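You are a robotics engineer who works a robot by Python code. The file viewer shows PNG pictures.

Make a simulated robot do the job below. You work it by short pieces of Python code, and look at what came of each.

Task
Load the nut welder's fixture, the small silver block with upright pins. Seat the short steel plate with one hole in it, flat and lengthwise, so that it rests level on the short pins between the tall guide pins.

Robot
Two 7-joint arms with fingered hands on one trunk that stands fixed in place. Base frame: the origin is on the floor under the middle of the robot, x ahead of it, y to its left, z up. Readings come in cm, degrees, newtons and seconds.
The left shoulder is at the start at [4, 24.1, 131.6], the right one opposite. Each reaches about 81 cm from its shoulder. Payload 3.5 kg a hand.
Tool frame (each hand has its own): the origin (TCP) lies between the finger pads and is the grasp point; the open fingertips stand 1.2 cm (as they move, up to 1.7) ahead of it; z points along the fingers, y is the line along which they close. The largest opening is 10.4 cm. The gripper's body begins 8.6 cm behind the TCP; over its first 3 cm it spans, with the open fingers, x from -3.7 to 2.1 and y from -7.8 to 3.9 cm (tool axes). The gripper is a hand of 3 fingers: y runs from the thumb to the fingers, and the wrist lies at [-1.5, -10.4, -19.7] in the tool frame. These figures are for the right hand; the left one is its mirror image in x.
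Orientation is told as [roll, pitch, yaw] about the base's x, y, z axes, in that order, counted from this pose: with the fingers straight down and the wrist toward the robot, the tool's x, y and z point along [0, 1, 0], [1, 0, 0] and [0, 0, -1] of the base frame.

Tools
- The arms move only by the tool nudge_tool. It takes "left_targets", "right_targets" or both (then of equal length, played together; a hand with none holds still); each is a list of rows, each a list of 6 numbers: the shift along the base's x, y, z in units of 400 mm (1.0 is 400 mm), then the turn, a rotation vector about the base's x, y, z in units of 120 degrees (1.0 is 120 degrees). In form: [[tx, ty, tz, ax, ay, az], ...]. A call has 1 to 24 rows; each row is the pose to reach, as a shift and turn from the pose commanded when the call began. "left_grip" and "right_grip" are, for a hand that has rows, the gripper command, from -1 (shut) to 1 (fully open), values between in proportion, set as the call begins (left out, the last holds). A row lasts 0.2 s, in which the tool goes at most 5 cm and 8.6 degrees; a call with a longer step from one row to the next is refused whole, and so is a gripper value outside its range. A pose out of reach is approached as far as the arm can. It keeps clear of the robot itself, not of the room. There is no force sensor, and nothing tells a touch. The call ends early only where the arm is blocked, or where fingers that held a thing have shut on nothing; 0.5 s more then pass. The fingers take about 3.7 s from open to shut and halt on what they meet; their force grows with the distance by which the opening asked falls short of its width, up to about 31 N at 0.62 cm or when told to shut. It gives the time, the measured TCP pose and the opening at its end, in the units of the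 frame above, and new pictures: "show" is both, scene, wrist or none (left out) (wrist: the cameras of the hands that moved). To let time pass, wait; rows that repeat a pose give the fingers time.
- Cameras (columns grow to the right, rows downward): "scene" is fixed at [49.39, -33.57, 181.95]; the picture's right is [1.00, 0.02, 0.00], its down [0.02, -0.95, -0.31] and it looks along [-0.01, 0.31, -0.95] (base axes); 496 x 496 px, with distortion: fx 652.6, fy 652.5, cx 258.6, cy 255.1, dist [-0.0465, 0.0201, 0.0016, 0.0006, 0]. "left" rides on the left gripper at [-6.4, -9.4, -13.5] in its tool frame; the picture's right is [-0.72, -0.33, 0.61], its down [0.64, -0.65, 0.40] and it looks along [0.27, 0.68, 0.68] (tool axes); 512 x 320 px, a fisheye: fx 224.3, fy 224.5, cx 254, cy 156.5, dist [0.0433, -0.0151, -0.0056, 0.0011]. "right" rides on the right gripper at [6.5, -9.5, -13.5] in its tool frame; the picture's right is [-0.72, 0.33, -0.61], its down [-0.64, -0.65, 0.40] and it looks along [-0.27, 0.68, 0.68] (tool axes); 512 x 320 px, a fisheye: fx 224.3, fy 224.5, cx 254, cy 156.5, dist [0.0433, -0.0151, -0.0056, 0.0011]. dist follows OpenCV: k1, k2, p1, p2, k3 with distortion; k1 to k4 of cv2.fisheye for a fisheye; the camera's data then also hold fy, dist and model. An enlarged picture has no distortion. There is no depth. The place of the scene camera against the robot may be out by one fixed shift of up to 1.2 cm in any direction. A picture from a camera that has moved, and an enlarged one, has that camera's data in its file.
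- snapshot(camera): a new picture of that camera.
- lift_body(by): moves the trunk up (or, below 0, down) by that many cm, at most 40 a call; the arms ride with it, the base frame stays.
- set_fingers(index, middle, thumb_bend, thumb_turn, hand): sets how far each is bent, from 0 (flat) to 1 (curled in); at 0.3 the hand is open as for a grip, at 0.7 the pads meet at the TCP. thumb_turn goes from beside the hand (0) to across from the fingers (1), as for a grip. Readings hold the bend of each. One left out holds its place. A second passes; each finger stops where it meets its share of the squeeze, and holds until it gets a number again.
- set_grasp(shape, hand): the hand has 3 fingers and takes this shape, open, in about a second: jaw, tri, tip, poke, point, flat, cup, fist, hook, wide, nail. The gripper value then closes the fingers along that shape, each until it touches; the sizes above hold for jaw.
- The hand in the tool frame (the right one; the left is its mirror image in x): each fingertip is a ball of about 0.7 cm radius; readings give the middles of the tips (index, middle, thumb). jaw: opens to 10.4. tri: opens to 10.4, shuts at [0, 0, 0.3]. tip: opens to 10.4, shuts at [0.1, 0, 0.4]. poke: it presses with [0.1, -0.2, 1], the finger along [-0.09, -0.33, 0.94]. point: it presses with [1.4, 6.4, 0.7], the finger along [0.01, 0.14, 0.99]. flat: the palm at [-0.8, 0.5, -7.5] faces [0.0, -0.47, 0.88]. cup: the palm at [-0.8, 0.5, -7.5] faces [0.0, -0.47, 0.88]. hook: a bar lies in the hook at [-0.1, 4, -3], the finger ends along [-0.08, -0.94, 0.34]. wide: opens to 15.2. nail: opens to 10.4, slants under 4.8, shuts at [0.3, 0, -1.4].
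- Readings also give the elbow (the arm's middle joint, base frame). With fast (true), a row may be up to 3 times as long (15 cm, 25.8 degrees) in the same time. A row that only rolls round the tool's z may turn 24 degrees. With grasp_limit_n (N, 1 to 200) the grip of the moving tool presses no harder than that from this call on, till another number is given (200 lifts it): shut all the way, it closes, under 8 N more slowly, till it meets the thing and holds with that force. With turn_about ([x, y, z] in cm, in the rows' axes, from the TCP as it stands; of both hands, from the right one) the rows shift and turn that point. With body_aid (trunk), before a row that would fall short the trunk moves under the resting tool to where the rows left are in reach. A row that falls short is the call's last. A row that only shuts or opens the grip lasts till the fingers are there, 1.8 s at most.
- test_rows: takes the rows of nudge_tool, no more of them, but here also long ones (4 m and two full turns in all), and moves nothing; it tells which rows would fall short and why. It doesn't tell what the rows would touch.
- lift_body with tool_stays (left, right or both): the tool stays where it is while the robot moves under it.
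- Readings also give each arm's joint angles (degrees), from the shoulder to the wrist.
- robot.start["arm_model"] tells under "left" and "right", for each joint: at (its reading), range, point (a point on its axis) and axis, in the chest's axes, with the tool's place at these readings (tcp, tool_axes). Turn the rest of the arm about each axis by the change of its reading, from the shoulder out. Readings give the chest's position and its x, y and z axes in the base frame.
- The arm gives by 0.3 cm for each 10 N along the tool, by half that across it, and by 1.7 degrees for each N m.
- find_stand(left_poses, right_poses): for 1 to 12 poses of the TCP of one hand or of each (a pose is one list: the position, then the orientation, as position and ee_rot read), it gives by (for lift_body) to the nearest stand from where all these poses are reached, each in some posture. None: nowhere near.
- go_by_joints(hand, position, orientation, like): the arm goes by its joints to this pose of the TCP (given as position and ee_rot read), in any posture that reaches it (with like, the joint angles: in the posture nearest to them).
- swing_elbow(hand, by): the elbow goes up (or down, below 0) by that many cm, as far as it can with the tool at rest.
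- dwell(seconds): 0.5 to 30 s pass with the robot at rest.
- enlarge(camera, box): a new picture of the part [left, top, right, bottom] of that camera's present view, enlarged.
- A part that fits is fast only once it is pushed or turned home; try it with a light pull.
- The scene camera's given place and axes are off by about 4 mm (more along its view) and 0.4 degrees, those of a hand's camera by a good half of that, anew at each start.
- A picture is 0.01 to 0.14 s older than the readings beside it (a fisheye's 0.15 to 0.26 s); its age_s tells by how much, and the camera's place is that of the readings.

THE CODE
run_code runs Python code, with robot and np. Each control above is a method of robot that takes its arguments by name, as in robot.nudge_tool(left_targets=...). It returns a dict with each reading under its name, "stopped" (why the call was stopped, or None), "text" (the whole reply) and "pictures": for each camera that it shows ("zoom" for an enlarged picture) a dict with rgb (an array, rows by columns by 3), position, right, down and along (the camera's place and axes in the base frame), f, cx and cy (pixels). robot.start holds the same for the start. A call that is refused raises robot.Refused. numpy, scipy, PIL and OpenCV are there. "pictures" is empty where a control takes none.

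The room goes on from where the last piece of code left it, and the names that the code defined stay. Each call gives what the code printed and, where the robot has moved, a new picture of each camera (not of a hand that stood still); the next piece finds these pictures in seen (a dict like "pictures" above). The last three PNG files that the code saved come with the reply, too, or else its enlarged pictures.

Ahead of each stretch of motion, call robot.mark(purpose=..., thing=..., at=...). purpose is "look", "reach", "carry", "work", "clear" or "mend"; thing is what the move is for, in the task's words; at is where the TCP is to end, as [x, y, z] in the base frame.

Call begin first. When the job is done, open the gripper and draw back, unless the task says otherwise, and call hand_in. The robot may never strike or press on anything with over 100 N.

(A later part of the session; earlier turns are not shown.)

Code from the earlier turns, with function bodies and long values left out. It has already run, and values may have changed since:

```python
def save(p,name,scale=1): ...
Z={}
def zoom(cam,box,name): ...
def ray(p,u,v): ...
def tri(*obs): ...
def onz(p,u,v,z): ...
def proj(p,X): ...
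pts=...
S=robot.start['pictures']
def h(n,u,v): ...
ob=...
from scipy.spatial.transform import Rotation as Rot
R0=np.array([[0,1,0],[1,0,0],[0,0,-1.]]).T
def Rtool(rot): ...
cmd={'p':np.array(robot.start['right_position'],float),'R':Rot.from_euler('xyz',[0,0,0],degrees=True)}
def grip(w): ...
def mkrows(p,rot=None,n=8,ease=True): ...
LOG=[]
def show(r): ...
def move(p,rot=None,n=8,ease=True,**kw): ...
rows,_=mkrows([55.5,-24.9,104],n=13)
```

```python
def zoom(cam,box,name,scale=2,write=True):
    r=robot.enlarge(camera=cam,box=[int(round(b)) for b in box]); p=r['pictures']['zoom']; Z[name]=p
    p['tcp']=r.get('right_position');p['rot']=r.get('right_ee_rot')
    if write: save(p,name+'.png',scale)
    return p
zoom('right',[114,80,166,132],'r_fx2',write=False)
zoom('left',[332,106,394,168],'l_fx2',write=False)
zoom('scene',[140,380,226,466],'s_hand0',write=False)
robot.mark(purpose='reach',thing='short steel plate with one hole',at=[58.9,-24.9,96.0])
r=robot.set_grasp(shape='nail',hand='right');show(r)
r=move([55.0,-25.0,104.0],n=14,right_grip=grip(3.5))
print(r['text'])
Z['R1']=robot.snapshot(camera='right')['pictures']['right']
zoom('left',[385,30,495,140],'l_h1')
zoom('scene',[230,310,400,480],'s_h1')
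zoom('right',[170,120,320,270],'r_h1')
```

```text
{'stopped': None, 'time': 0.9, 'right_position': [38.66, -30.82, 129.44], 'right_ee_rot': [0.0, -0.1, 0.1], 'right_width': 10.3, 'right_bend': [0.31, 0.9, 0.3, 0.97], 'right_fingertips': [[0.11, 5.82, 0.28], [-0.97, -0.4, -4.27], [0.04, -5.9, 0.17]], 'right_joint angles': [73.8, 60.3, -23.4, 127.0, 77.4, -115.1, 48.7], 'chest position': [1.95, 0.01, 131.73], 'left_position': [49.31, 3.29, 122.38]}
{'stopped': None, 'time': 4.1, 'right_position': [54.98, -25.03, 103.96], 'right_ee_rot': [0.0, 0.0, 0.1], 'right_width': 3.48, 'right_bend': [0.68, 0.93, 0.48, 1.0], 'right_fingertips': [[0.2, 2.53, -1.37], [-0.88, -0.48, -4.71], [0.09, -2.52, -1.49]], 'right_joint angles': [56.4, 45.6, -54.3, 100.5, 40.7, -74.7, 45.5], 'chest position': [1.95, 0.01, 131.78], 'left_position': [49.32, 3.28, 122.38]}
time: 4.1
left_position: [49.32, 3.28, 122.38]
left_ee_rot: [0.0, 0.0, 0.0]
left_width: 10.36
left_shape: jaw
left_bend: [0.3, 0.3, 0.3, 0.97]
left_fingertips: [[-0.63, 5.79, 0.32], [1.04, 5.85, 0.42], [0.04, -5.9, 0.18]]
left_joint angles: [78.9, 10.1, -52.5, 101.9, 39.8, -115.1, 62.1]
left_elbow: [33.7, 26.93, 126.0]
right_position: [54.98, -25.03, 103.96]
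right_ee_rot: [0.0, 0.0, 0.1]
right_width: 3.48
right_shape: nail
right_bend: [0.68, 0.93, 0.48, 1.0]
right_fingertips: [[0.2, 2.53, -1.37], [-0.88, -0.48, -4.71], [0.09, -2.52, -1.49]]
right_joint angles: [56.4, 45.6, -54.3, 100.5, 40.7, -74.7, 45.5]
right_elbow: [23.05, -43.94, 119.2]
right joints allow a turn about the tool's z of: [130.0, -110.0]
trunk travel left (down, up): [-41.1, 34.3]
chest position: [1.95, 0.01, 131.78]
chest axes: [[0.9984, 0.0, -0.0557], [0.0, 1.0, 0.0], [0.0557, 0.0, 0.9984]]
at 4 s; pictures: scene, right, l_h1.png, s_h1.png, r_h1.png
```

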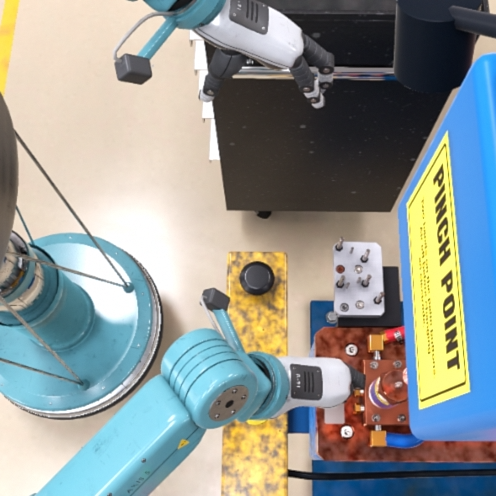

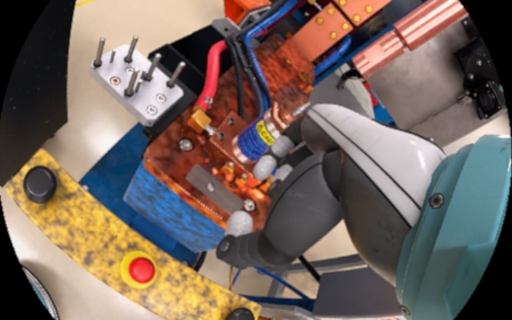

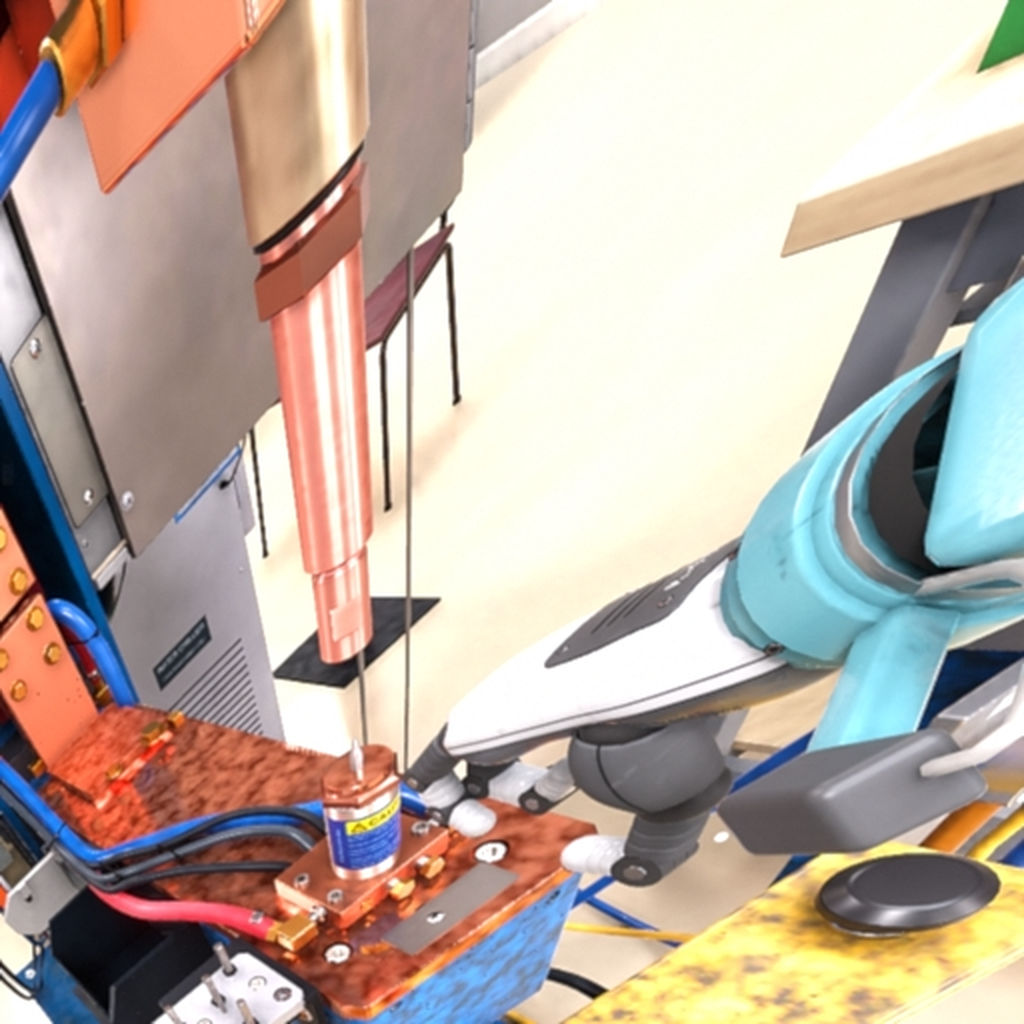

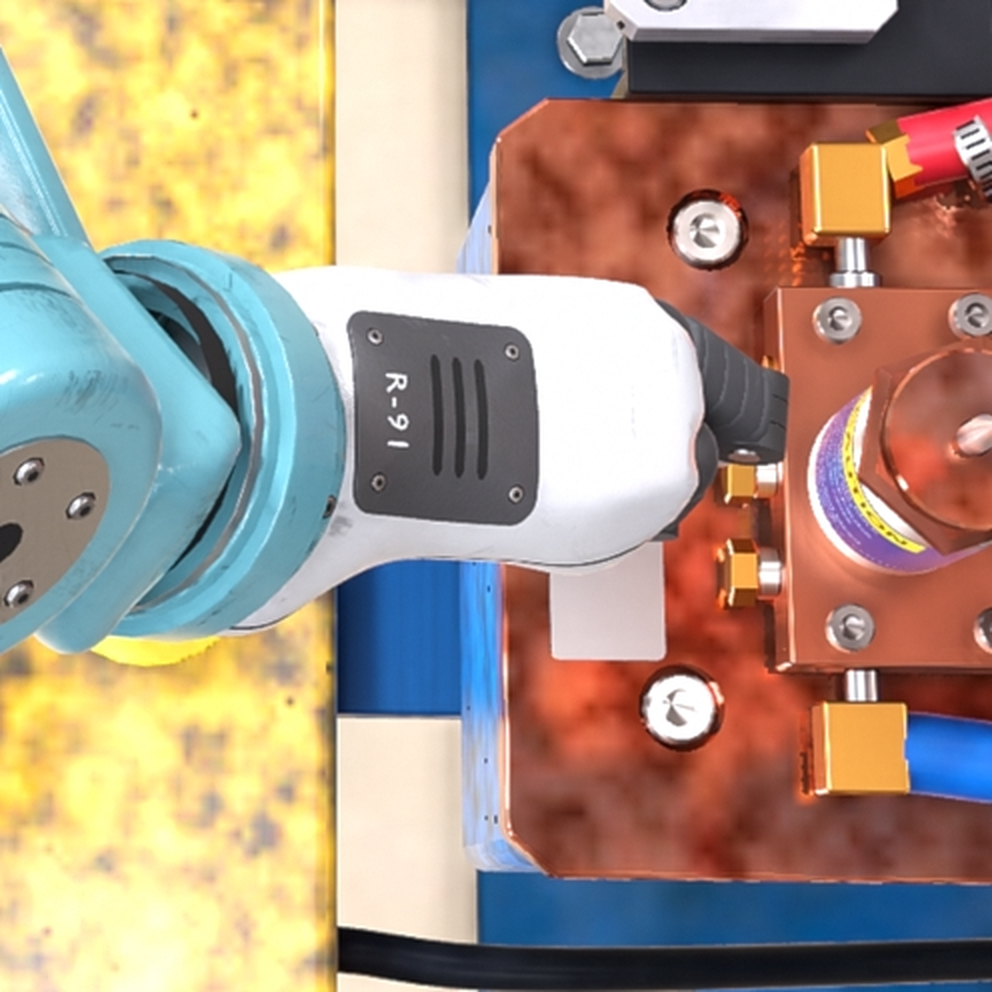

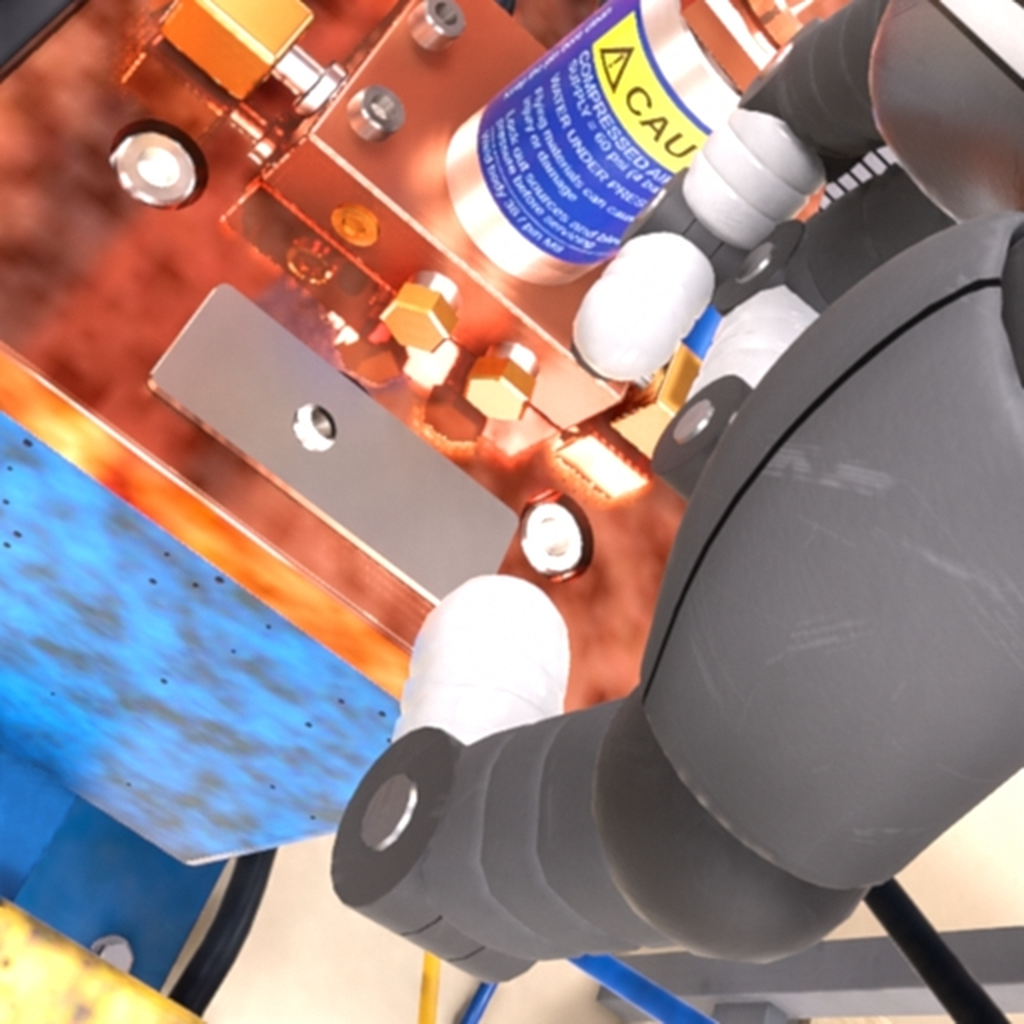

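```python
def zat(cam,X,half,name,scale=2,write=True):
    p=robot.snapshot(camera=cam)['pictures'][cam]
    u,v=proj(p,X)
    return zoom(cam,[u-half,v-half,u+half,v+half],name,scale,write)
zat('left',[58.5,-25,106.5],16,'l_idx')
zat('left',[52,-25,106.5],18,'l_thb')
zat('right',[58.5,-25,107],42,'r_idx')
print(Z['l_idx']['f'],Z['r_idx']['f'])
```

```text
1463.3 1312.9
at 4 s; pictures: l_idx.png, l_thb.png, r_idx.png
```

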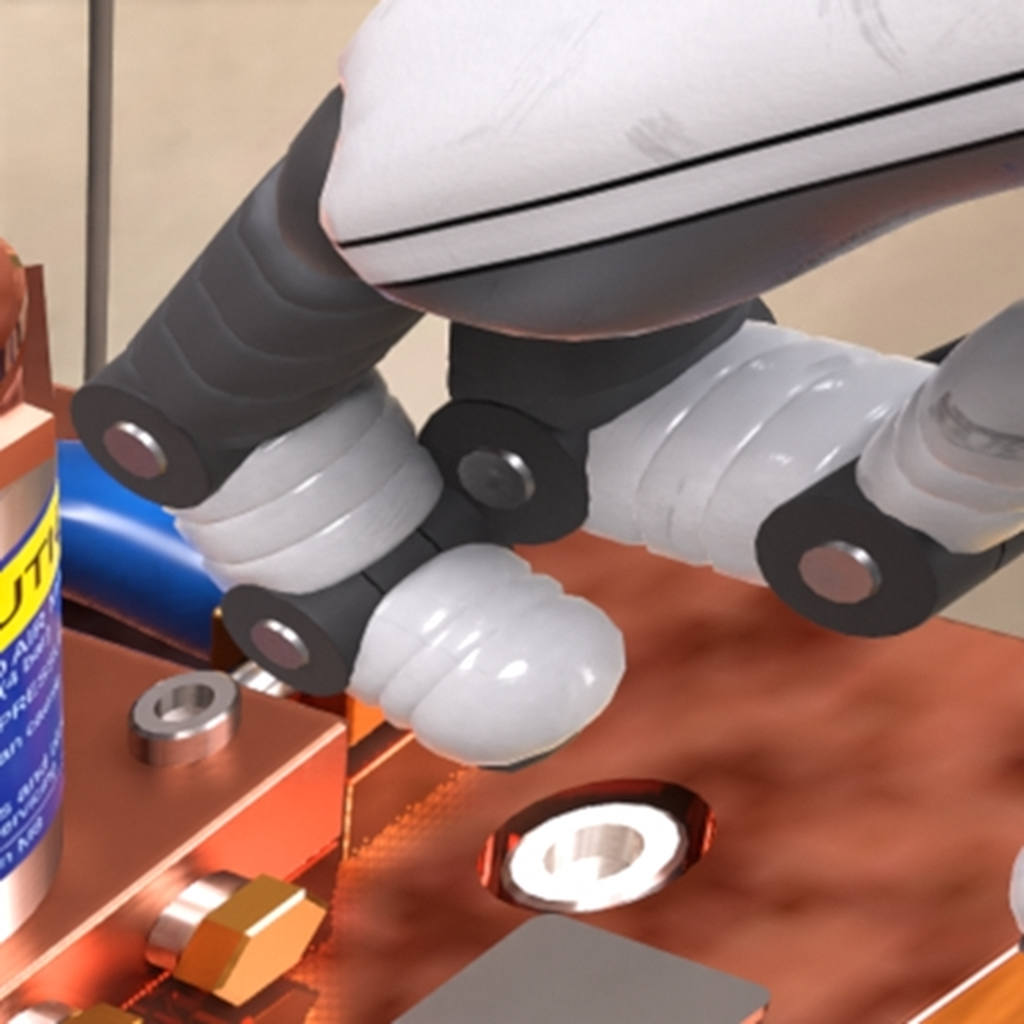

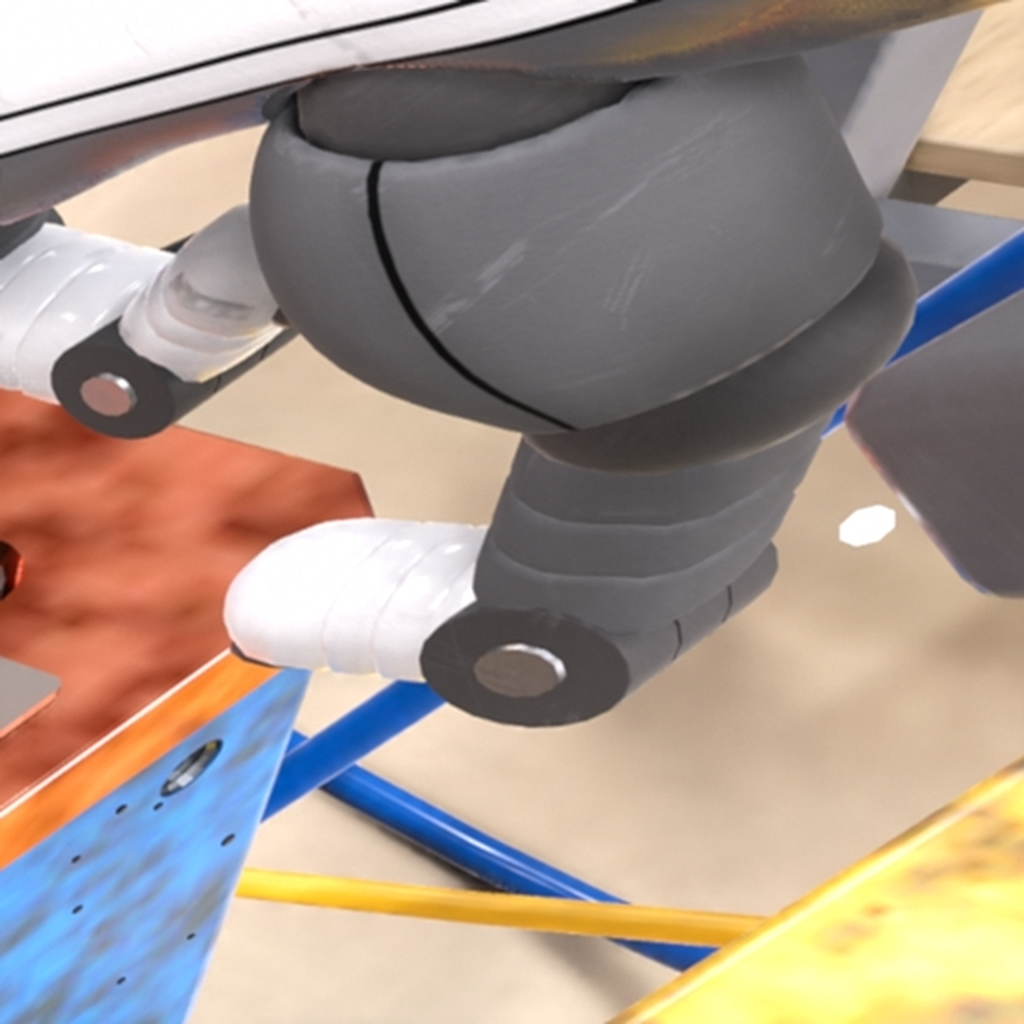

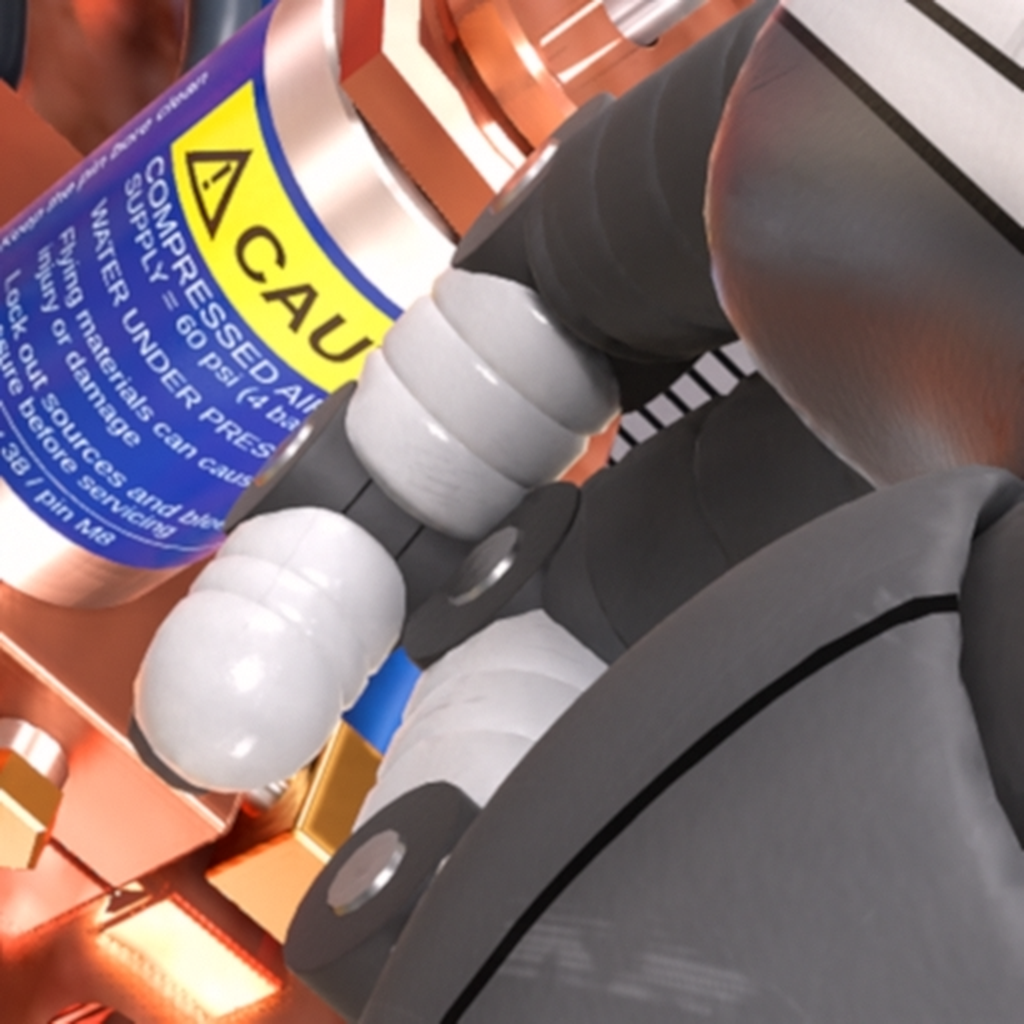

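```python
zat('right',[60,-24.8,96.3],52,'r1_pl')
zat('right',[62,-9.5,99.5],54,'r1_fx')
zat('right',[51.5,-24.8,105.8],42,'r_thb')
print(Z['r1_pl']['position'],Z['r1_pl']['right'].tolist(),Z['r1_pl']['down'].tolist(),Z['r1_pl']['along'].tolist())
```

```text
[ 45.6  -18.57 117.51] [0.3263, -0.7197, 0.6128] [-0.6538, -0.6401, -0.4035] [0.6827, -0.269, -0.6794]
at 4 s; pictures: r1_pl.png, r1_fx.png, r_thb.png
```

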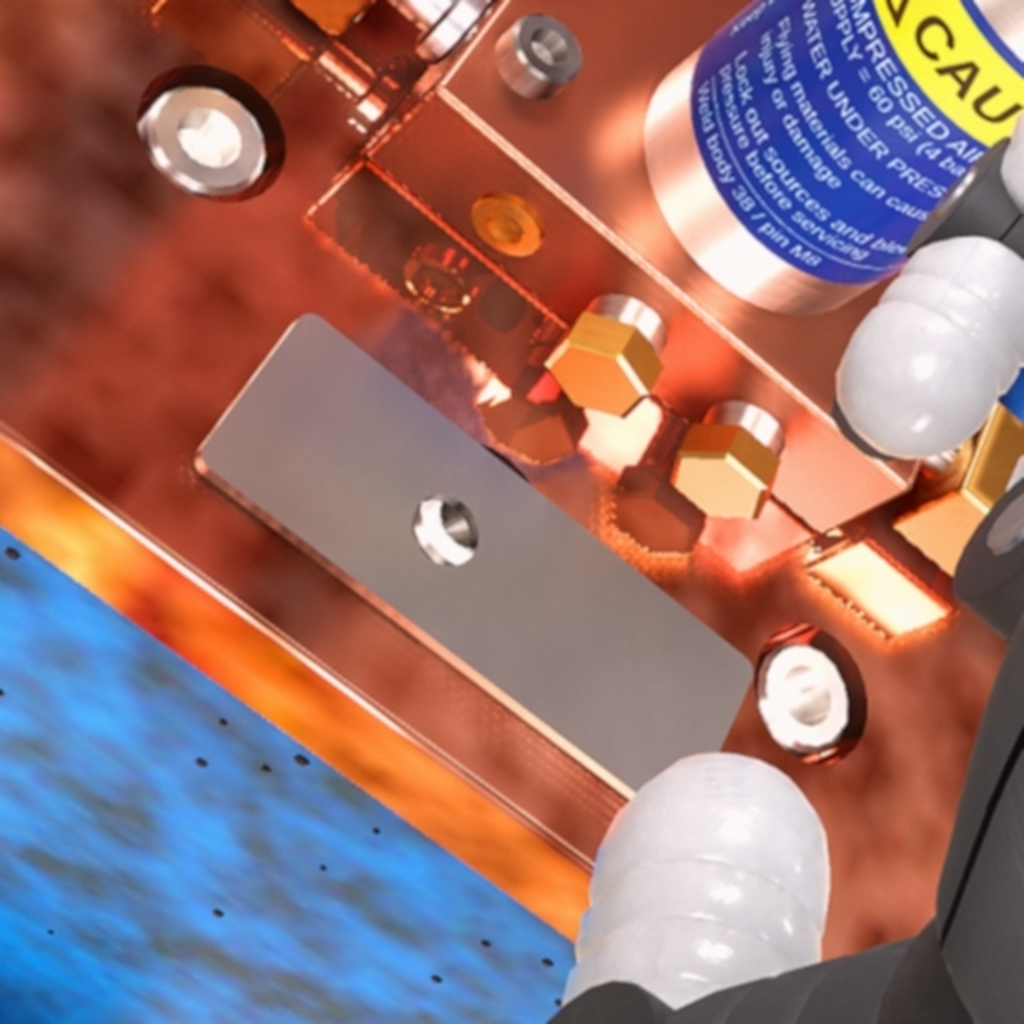

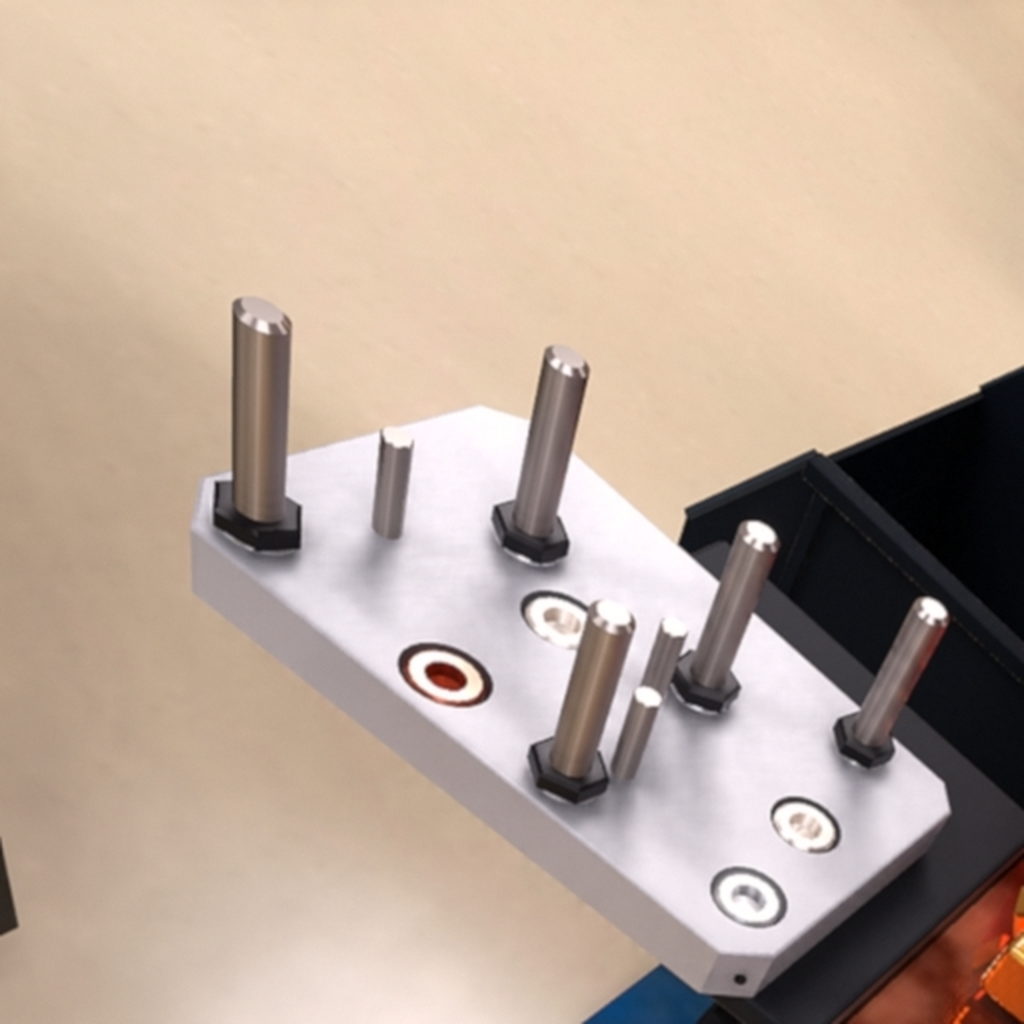

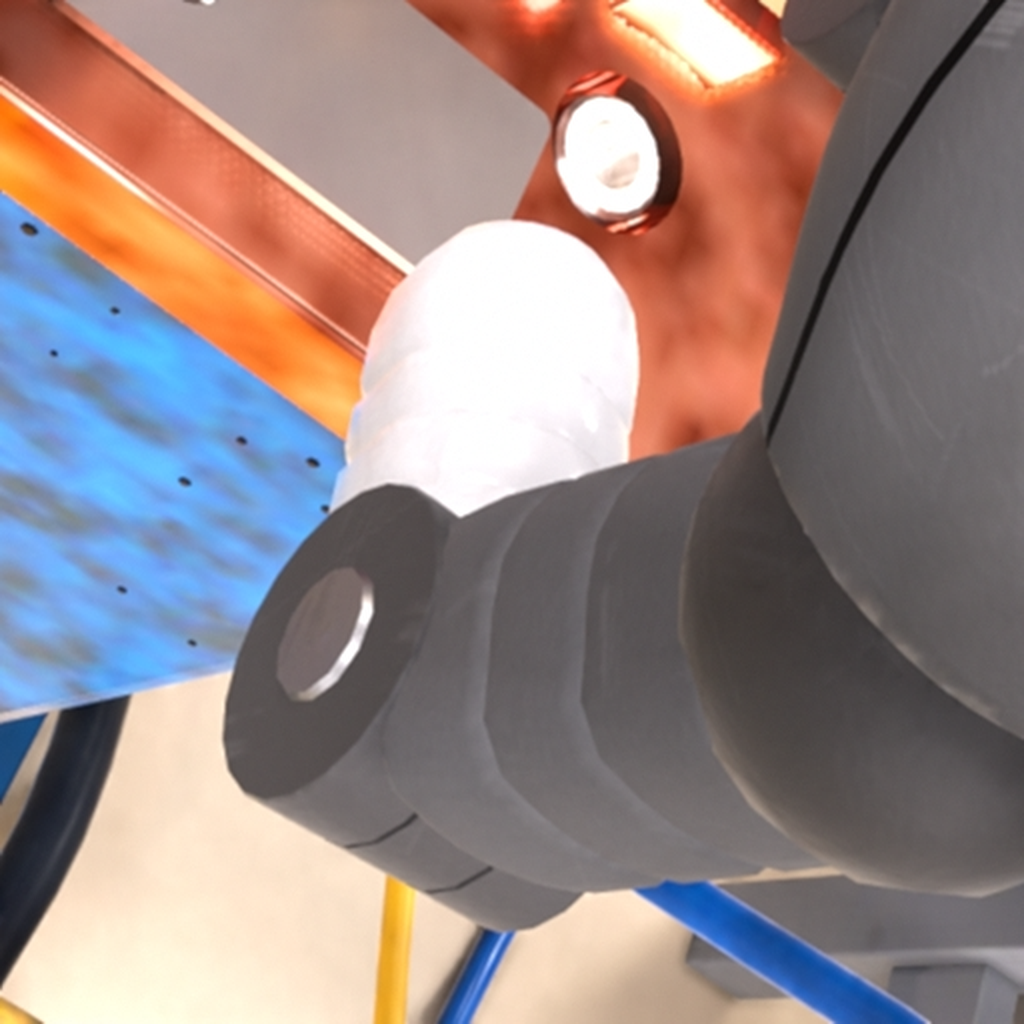

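```python
save(Z['r_fx2'],'r_fx2.png',2);save(Z['l_fx2'],'l_fx2.png',2);save(Z['s_fix'],'s_fix2.png',2)
```

```text
at 4 s; pictures: r_fx2.png, l_fx2.png, s_fix2.png
```

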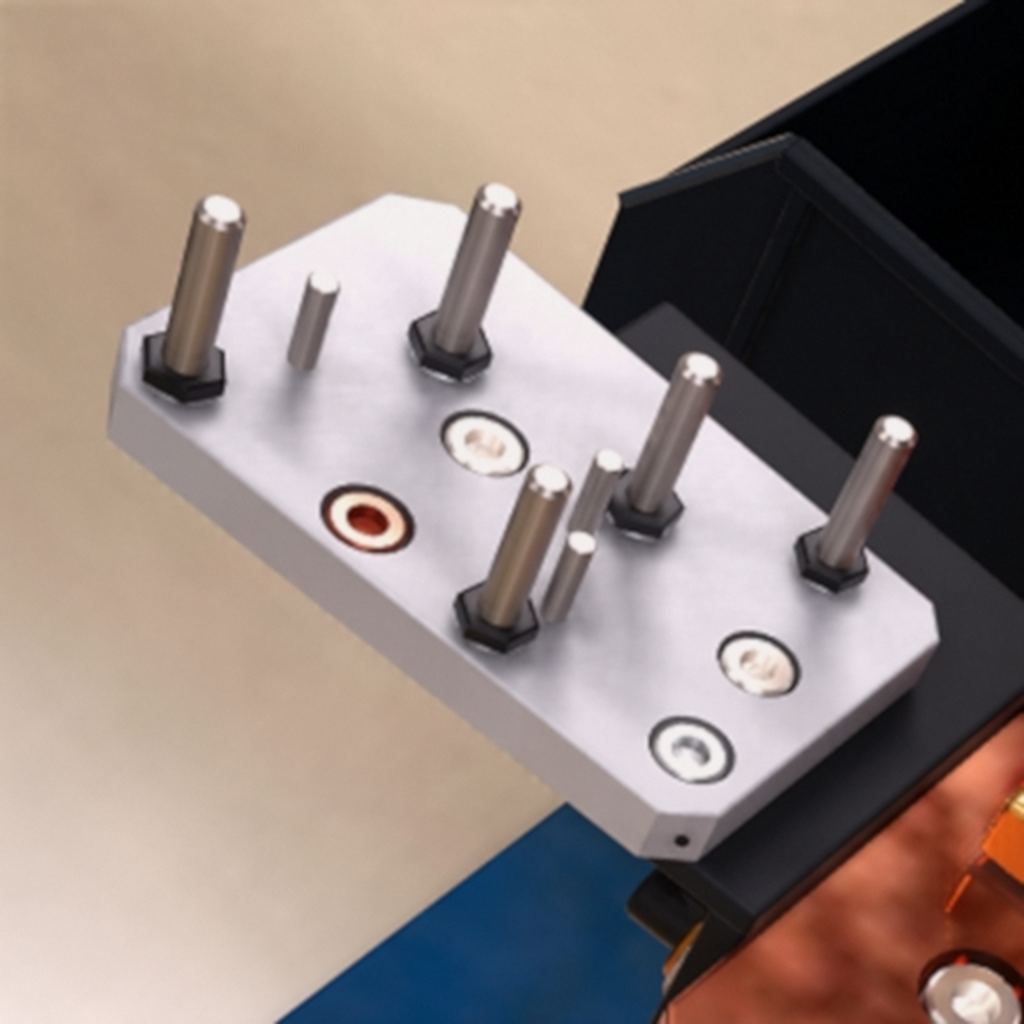

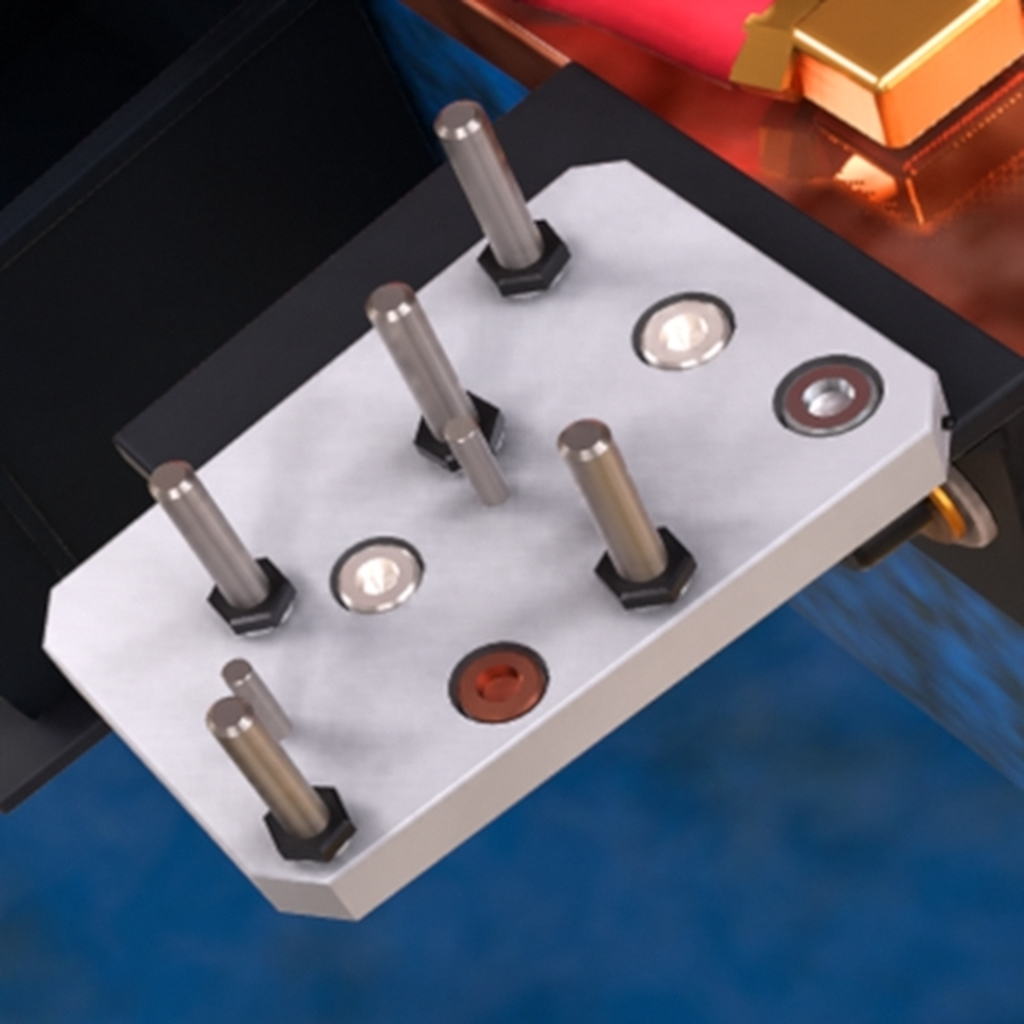

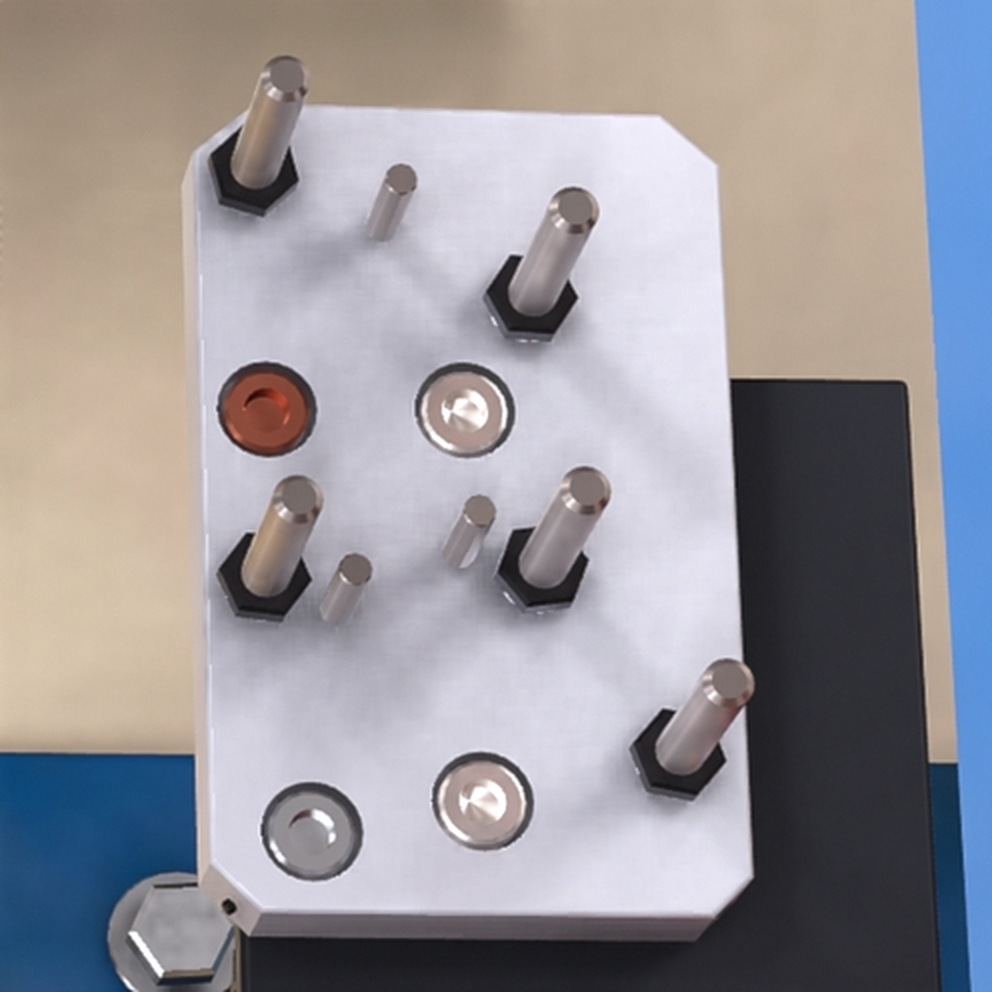

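```python
from scipy.optimize import least_squares
POSE={'s_fix':'S','s_pl2':'S','s_plate':'S','s_all':'S','S0':'S','s_h1':'S',
      'l_fx2':'L0','l_pl2':'L0','l_plate':'L0','l_fix':'L0','L0':'L0','l_idx':'L1','l_thb':'L1','l_h1':'L1',
      'r_fx2':'R0','r_pl2':'R0','r_plate':'R0','r_all':'R0','R0':'R0','r1_pl':'R1','r1_fx':'R1','r_idx':'R1','r_thb':'R1','r_h1':'R1','R1':'R1'}
OB={
'T1':[h('s_fix',286,74),h('l_fx2',229,713),h('r_fx2',220,208),h('r1_fx',261,309)],
'T2':[h('s_fix',574,206),h('l_fx2',172,475),h('r_fx2',499,195),h('r1_fx',566,356)],
'T3':[h('s_fix',297,495),h('l_fx2',584,435),h('r_fx2',549,478),h('r1_fx',611,612)],
'T4':[h('s_fix',585,486),h('l_fx2',390,297),h('r_fx2',701,365),h('r1_fx',760,533)],
'T5':[h('s_fix',729,680),h('l_fx2',458,115),h('r_fx2',896,429),h('r1_fx',931,609)],
'S1':[h('s_fix',401,177),h('l_fx2',236,670),h('r_fx2',324,281),h('r1_fx',397,435)],
'S2':[h('s_fix',356,568),h('r_fx2',582,542),h('r1_fx',648,696)],
'S3':[h('s_fix',479,509),h('l_fx2',459,427),h('r_fx2',609,460),h('r1_fx',674,626)],
'red':[h('s_fix',267,409),h('l_fx2',499,682),h('r_fx2',367,518),h('r1_fx',445,675)],
'b1':[h('s_fix',465,410),h('l_fx2',377,575),h('r_fx2',485,443)],
'b2':[h('s_fix',483,801),h('l_fx2',683,331),h('r_fx2',759,664),h('r1_fx',805,824)],
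'b3':[h('s_fix',312,831),h('l_fx2',828,395),h('r_fx2',691,749),h('r1_fx',748,897)],
'dot':[h('s_fix',229,906),h('r_fx2',681,840),h('r1_fx',740,979)],
'hole':[h('s_pl2',293,399),h('l_pl2',500,578),h('r_pl2',383,493),h('r1_pl',446,530)],
'cb1':[h('r_pl2',179,141),h('r1_pl',211,132),h('s_h1',708,229)],
'cb2':[h('l_pl2',768,256),h('r_pl2',761,677),h('r1_pl',811,694),('s_plate',259,449),h('l_idx',597,846)],
'hex1':[h('s_pl2',831,92),h('r_pl2',491,68),h('r1_pl',547,45)],
'hex2':[h('s_pl2',862,799),h('l_pl2',427,137),h('r_pl2',867,378),h('l_idx',184,702)],
'cTL':[h('l_pl2',42,560),h('r_pl2',385,97),h('s_pl2',692,20),h('r1_pl',441,89)],
'cTR':[h('l_pl2',560,153),h('r_pl2',848,480),h('s_pl2',722,887),h('r1_pl',912,486),h('l_idx',345,720)],
'd1':[h('l_pl2',675,731),h('r_pl2',264,714),h('r1_pl',302,760)],
'd2':[h('l_pl2',620,829),h('r_pl2',181,732),h('r1_pl',201,762)],
'd3':[h('l_pl2',742,861),h('r_pl2',222,924),h('r1_pl',218,912)],
'd4':[h('l_pl2',930,654),h('r_pl2',425,971),h('r1_pl',436,979)],
'd5':[h('l_pl2',983,531),h('r_pl2',511,928),h('r1_pl',547,962)],
'd6':[h('l_pl2',604,796),h('r_pl2',192,680),h('r1_pl',222,721)],
'iPIP':[h('l_idx',133,451),h('r_idx',522,178)],
'iDIP':[h('l_idx',277,645),h('r_idx',279,454)],
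'mPIP':[h('l_idx',494,480),h('r_idx',483,563)],
'mDIP':[h('l_idx',836,574),h('r_idx',362,872),h('l_thb',106,396)],
'tIP':[h('l_thb',517,673),h('r_thb',320,631)],
'itip':[h('l_idx',516,675),h('r_idx',238,688)],
}
KNOWN={'itip':(np.array([54.98,-25.03,103.96])+Rtool([0,0,0.1])@np.array([0.2,2.53,-1.37]),0.08)}
LEVEL=[['T1','T2','T3','T4','T5'],['S1','S2','S3'],['red','b1','b2','b3'],['cb1','cb2'],['hex1','hex2'],['cTL','cTR']]
CAL={}
def corr(name,cal=None):
    cal=CAL if cal is None else cal
    p=Z[name]; ps=POSE.get(name); c=(ps or name)[0].upper()
    M=np.array([p['right'],p['down'],p['along']]).T
    v=cal[c]+(cal.get(ps,0) if ps and ps!='S' else 0)
    M2=M@Rot.from_rotvec(v[3:],degrees=True).as_matrix()
    q=dict(p);q['position']=p['position']+M@v[:3];q['right'],q['down'],q['along']=M2.T
    return q
def BA():
    global CAL,XP
    poses=sorted({POSE[o[0]] for v in OB.values() for o in v}-{'S'}); keys=['S','L','R']+poses; names=list(OB)
    x0=np.concatenate([np.zeros(6*len(keys))]+[tri(*OB[k])[0] if len(OB[k])>1 else KNOWN[k][0] for k in names])
    imgs={o[0] for v in OB.values() for o in v}
    def un(x): return {k:x[6*i:6*i+6] for i,k in enumerate(keys)},{k:x[6*len(keys)+3*i:6*len(keys)+3*i+3] for i,k in enumerate(names)}
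    def res(x,verbose=False):
        cal,X=un(x);C={n:corr(n,cal) for n in imgs};r=[]
        for k in names:
            es=[proj(C[n],X[k])-(u,v) for n,u,v in OB[k]]
            r+= [e/0.7 for e in es]
            if verbose: print(k,X[k],[round(float(np.linalg.norm(e)),1) for e in es])
        for k,(P,s) in KNOWN.items(): r.append((X[k]-P)/s)
        for g in LEVEL:
            zs=np.array([X[k][2] for k in g]); r.append((zs-zs.mean())/0.02)
        r.append(cal['S']/[.7,.7,.8,.4,.4,.4])
        for c in 'LR': r.append(cal[c]/[.22,.22,.3,.25,.25,.25])
        for c in poses: r.append(cal[c]/[.03,.03,.03,.05,.05,.05])
        return np.concatenate(r)
    s=least_squares(res,x0); CAL,XP=un(s.x); res(s.x,True)
    cov=np.linalg.inv(s.jac.T@s.jac); sd=un(np.sqrt(np.diag(cov)))
    for k in keys: print(k,CAL[k],sd[0][k])
    print('sd hole',sd[1]['hole'],'T1',sd[1]['T1'],'cost',s.cost)
BA();print(KNOWN)
```

```text
T1 [ 59.76  -5.49 102.14] [0.2, 0.4, 0.6, 0.5]
T2 [ 63.12  -7.1  102.15] [0.2, 0.6, 0.6, 0.4]
T3 [ 59.75 -10.7  102.14] [0.3, 0.3, 0.3, 0.4]
T4 [ 63.12 -10.55 102.15] [0.4, 0.4, 0.4, 0.5]
T5 [ 64.69 -12.85 102.14] [0.3, 0.6, 0.3, 0.8]
S1 [ 61.38  -6.1  100.19] [0.4, 0.5, 0.1, 0.6]
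S2 [ 60.69 -11.02 100.18] [0.1, 0.2, 0.0]
S3 [ 62.18 -10.27 100.18] [0.4, 0.5, 0.4, 0.3]
red [59.91 -8.48 98.31] [0.4, 0.1, 0.4, 0.1]
b1 [62.34 -8.46 98.31] [0.3, 0.2, 0.3]
b2 [ 62.39 -13.38  98.31] [0.3, 0.1, 0.2, 0.5]
b3 [ 60.32 -13.78  98.31] [0.2, 0.2, 0.2, 0.3]
dot [ 59.38 -14.56  97.61] [0.0, 0.2, 0.2]
hole [ 58.91 -24.12  96.5 ] [0.3, 0.2, 0.2, 0.3]
cb1 [ 61.42 -19.03  96.3 ] [0.6, 0.4, 0.3]
cb2 [ 60.49 -29.63  96.3 ] [0.3, 0.2, 0.3, 0.9, 0.5]
hex1 [ 63.89 -21.4   98.8 ] [0.1, 1.4, 1.3]
hex2 [ 63.9  -28.02  98.81] [0.3, 0.6, 1.0, 0.5]
cTL [ 62.65 -20.68  98.31] [0.4, 1.1, 1.4, 1.6]
cTR [ 62.66 -28.77  98.29] [0.9, 1.5, 1.9, 1.7, 0.5]
d1 [ 56.97 -24.89  93.35] [0.3, 0.2, 0.2]
d2 [ 56.99 -24.21  91.54] [0.2, 0.1, 0.2]
d3 [ 57.   -26.45  87.67] [0.1, 0.1, 0.3]
d4 [ 56.98 -28.99  90.23] [0.1, 0.3, 0.2]
d5 [ 56.98 -29.36  92.75] [0.4, 0.1, 0.4]
d6 [ 56.98 -23.87  92.9 ] [0.2, 0.2, 0.3]
iPIP [ 60.45 -23.97 107.92] [0.6, 0.5]
iDIP [ 59.22 -24.2  105.66] [0.6, 0.5]
mPIP [ 58.34 -25.31 106.93] [0.8, 0.7]
mDIP [ 55.47 -25.22 106.96] [0.2, 0.2, 0.2]
tIP [ 50.28 -24.2  105.93] [0.2, 0.1]
itip [ 57.54 -24.81 105.32] [1.3, 1.0]
S [ 0.01  0.22 -0.73  0.13 -0.05  0.18] [0.31 0.27 0.15 0.18 0.21 0.16]
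L [ 0.08  0.3  -0.2   0.2  -0.17  0.1 ] [0.11 0.1  0.11 0.12 0.12 0.14]
R [0.24 0.02 0.1  0.36 0.07 0.12] [0.08 0.08 0.1  0.11 0.09 0.13]
L0 [-0.    0.01  0.    0.01  0.   -0.  ] [0.03 0.03 0.03 0.04 0.04 0.04]
L1 [ 0.    0.   -0.01  0.   -0.01  0.01] [0.03 0.03 0.03 0.04 0.04 0.04]
R0 [ 0.   -0.02  0.    0.05  0.01  0.01] [0.03 0.03 0.03 0.04 0.04 0.04]
R1 [ 0.    0.02 -0.   -0.04 -0.01 -0.01] [0.03 0.03 0.03 0.04 0.05 0.04]
sd hole [0.09 0.08 0.09] T1 [0.09 0.08 0.09] cost 43.13472897804804
{'itip': (array([ 57.51, -24.83, 105.33]), 0.08)}
at 4 s; pictures: none, as the robot has not moved
```

```python
def C(o): return (corr(o[0]),o[1],o[2])
def ctri(*obs): return tri(*[C(o) for o in obs])
def cz(o,z): return onz(*C(o),z)
def cy(o,y):
    a,d=ray(*C(o)); return a+d*(y-a[1])/d[1]
for k,v in ob.items():
    X,e=ctri(*v);print(k,X,e)
zp=96.48
print('plate',[cz(h('s_pl2',u,v),zp) for u,v in [(159,97),(413,101),(435,877),(171,876)]])
print('plate r1',[cz(h('r1_pl',u,v),zp) for u,v in [(195,461),(307,307),(758,664),(634,792)]])
print('platen edge',[cz(h('s_pl2',u,v),96.3) for u,v in [(62,100),(72,950)]])
print('plug1 top',[cz(h('s_pl2',u,v),97.75) for u,v in [(578,369),(578,423),(585,498),(636,423)]])
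print('plug1 verts',ctri(h('r1_pl',569,347),h('s_pl2',577,369),h('r_pl2',512,342)),ctri(h('r1_pl',620,356),h('s_pl2',581,423),h('r_pl2',555,343)),ctri(h('r1_pl',648,393),h('s_pl2',584,498),h('r_pl2',583,378)))
print('elec base',[cz(h('s_pl2',u,v),98.3) for u,v in [(762,470),(790,580),(870,655)]],[cz(h('r1_pl',u,v),98.3) for u,v in [(645,140),(680,240),(790,310)]])
print('elec hex corner',ctri(h('s_pl2',877,456),h('r_pl2',940,75)),ctri(h('s_pl2',877,456),h('r_pl2',935,52)))
print('low pin',ctri(*ob['low pin tip']))
print('idx outer in scene',cz(h('s_h1',788,400),107.9))
print('nail idx',cy(h('l_idx',510,771),-24.6),cy(h('l_idx',580,735),-25.2),cy(h('r_idx',135,740),-24.5),cy(h('r_idx',190,793),-25.2))
print('nail thb',cy(h('l_thb',232,652),-24.9),cy(h('l_thb',245,663),-24.6))
print('thumb joint rad',cy(h('l_thb',420,665),-24.25),cy(h('l_thb',627,672),-24.25),cy(h('l_thb',530,727),-24.25))
print('PIP rad',cy(h('l_idx',72,410),-24.02),cy(h('l_idx',208,480),-24.02),'DIP',cy(h('l_idx',222,610),-24.25),cy(h('l_idx',343,675),-24.25))
```

```text
plug1 face [ 61.55 -24.63  97.16] [0.04, 0.03, 0.02]
plug2 face [ 61.53 -26.8   97.1 ] [0.03, 0.03, 0.04]
blk corner top L [ 62.65 -20.67  98.35] [0.02, 0.02, 0.02]
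blk corner top R [ 62.66 -28.76  98.27] [0.01, 0.03, 0.04]
blk corner bot L [ 62.66 -20.68  96.31] [0.02, 0.02, 0.03]
low pin tip [ 65.05 -24.85 108.81] [0.13, 0.19, 0.08]
up tip [ 65.82 -25.15 113.88] [0.01, 0.01]
estop [ 48.56 -24.76  83.38] [0.01, 0.2, 0.2]
black [48.49 -5.38 83.72] [0.18, 0.24, 0.07]
plate [array([ 57.65, -21.19,  96.48]), array([ 60.16, -21.19,  96.48]), array([ 60.18, -28.63,  96.48]), array([ 57.64, -28.65,  96.48])]
plate r1 [array([ 57.62, -21.24,  96.48]), array([ 60.17, -21.21,  96.48]), array([ 60.22, -28.65,  96.48]), array([ 57.65, -27.83,  96.48])]
platen edge [array([ 56.71, -21.2 ,  96.3 ]), array([ 56.7 , -29.34,  96.3 ])]
plug1 top [array([ 61.53, -23.94,  97.75]), array([ 61.51, -24.45,  97.75]), array([ 61.55, -25.16,  97.75]), array([ 62.07, -24.44,  97.75])]
plug1 verts (array([ 61.53, -23.99,  97.41]), [0.03, 0.1, 0.07]) (array([ 61.5 , -24.49,  97.99]), [0.02, 0.01, 0.03]) (array([ 61.55, -25.12,  97.71]), [0.02, 0.03, 0.04])
elec base [array([ 63.17, -24.93,  98.3 ]), array([ 63.4 , -25.96,  98.3 ]), array([ 64.13, -26.64,  98.3 ])] [array([ 64.27, -23.21,  98.3 ]), array([ 63.33, -24.31,  98.3 ]), array([ 63.68, -26.11,  98.3 ])]
elec hex corner (array([ 62.93, -25.73, 105.78]), [0.13, 0.13]) (array([ 62.91, -25.62, 106.02]), [0.01, 0.01])
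low pin (array([ 65.05, -24.85, 108.81]), [0.13, 0.19, 0.08])
idx outer in scene [ 61.26 -24.36 107.9 ]
nail idx [ 57.32 -24.6  104.41] [ 57.25 -25.2  104.29] [ 57.03 -24.5  104.78] [ 57.28 -25.2  104.46]
nail thb [ 53.28 -24.9  103.8 ] [ 52.93 -24.6  104.13]
thumb joint rad [ 51.12 -24.25 105.51] [ 49.49 -24.25 106.34] [ 50.02 -24.25 105.1 ]
PIP rad [ 61.13 -24.02 108.12] [ 59.77 -24.02 107.72] DIP [ 59.83 -24.25 105.83] [ 58.62 -24.25 105.48]
at 4 s; pictures: none, as the robot has not moved
```

```python
zat('scene',[55.1,3.3,123.5],30,'s_ltip')
zat('scene',[43.4,3.3,123.5],30,'s_lthb')
zat('left',[43.4,3.3,122.6],30,'l_lthb')
```

```text
at 4 s; pictures: s_ltip.png, s_lthb.png, l_lthb.png
```

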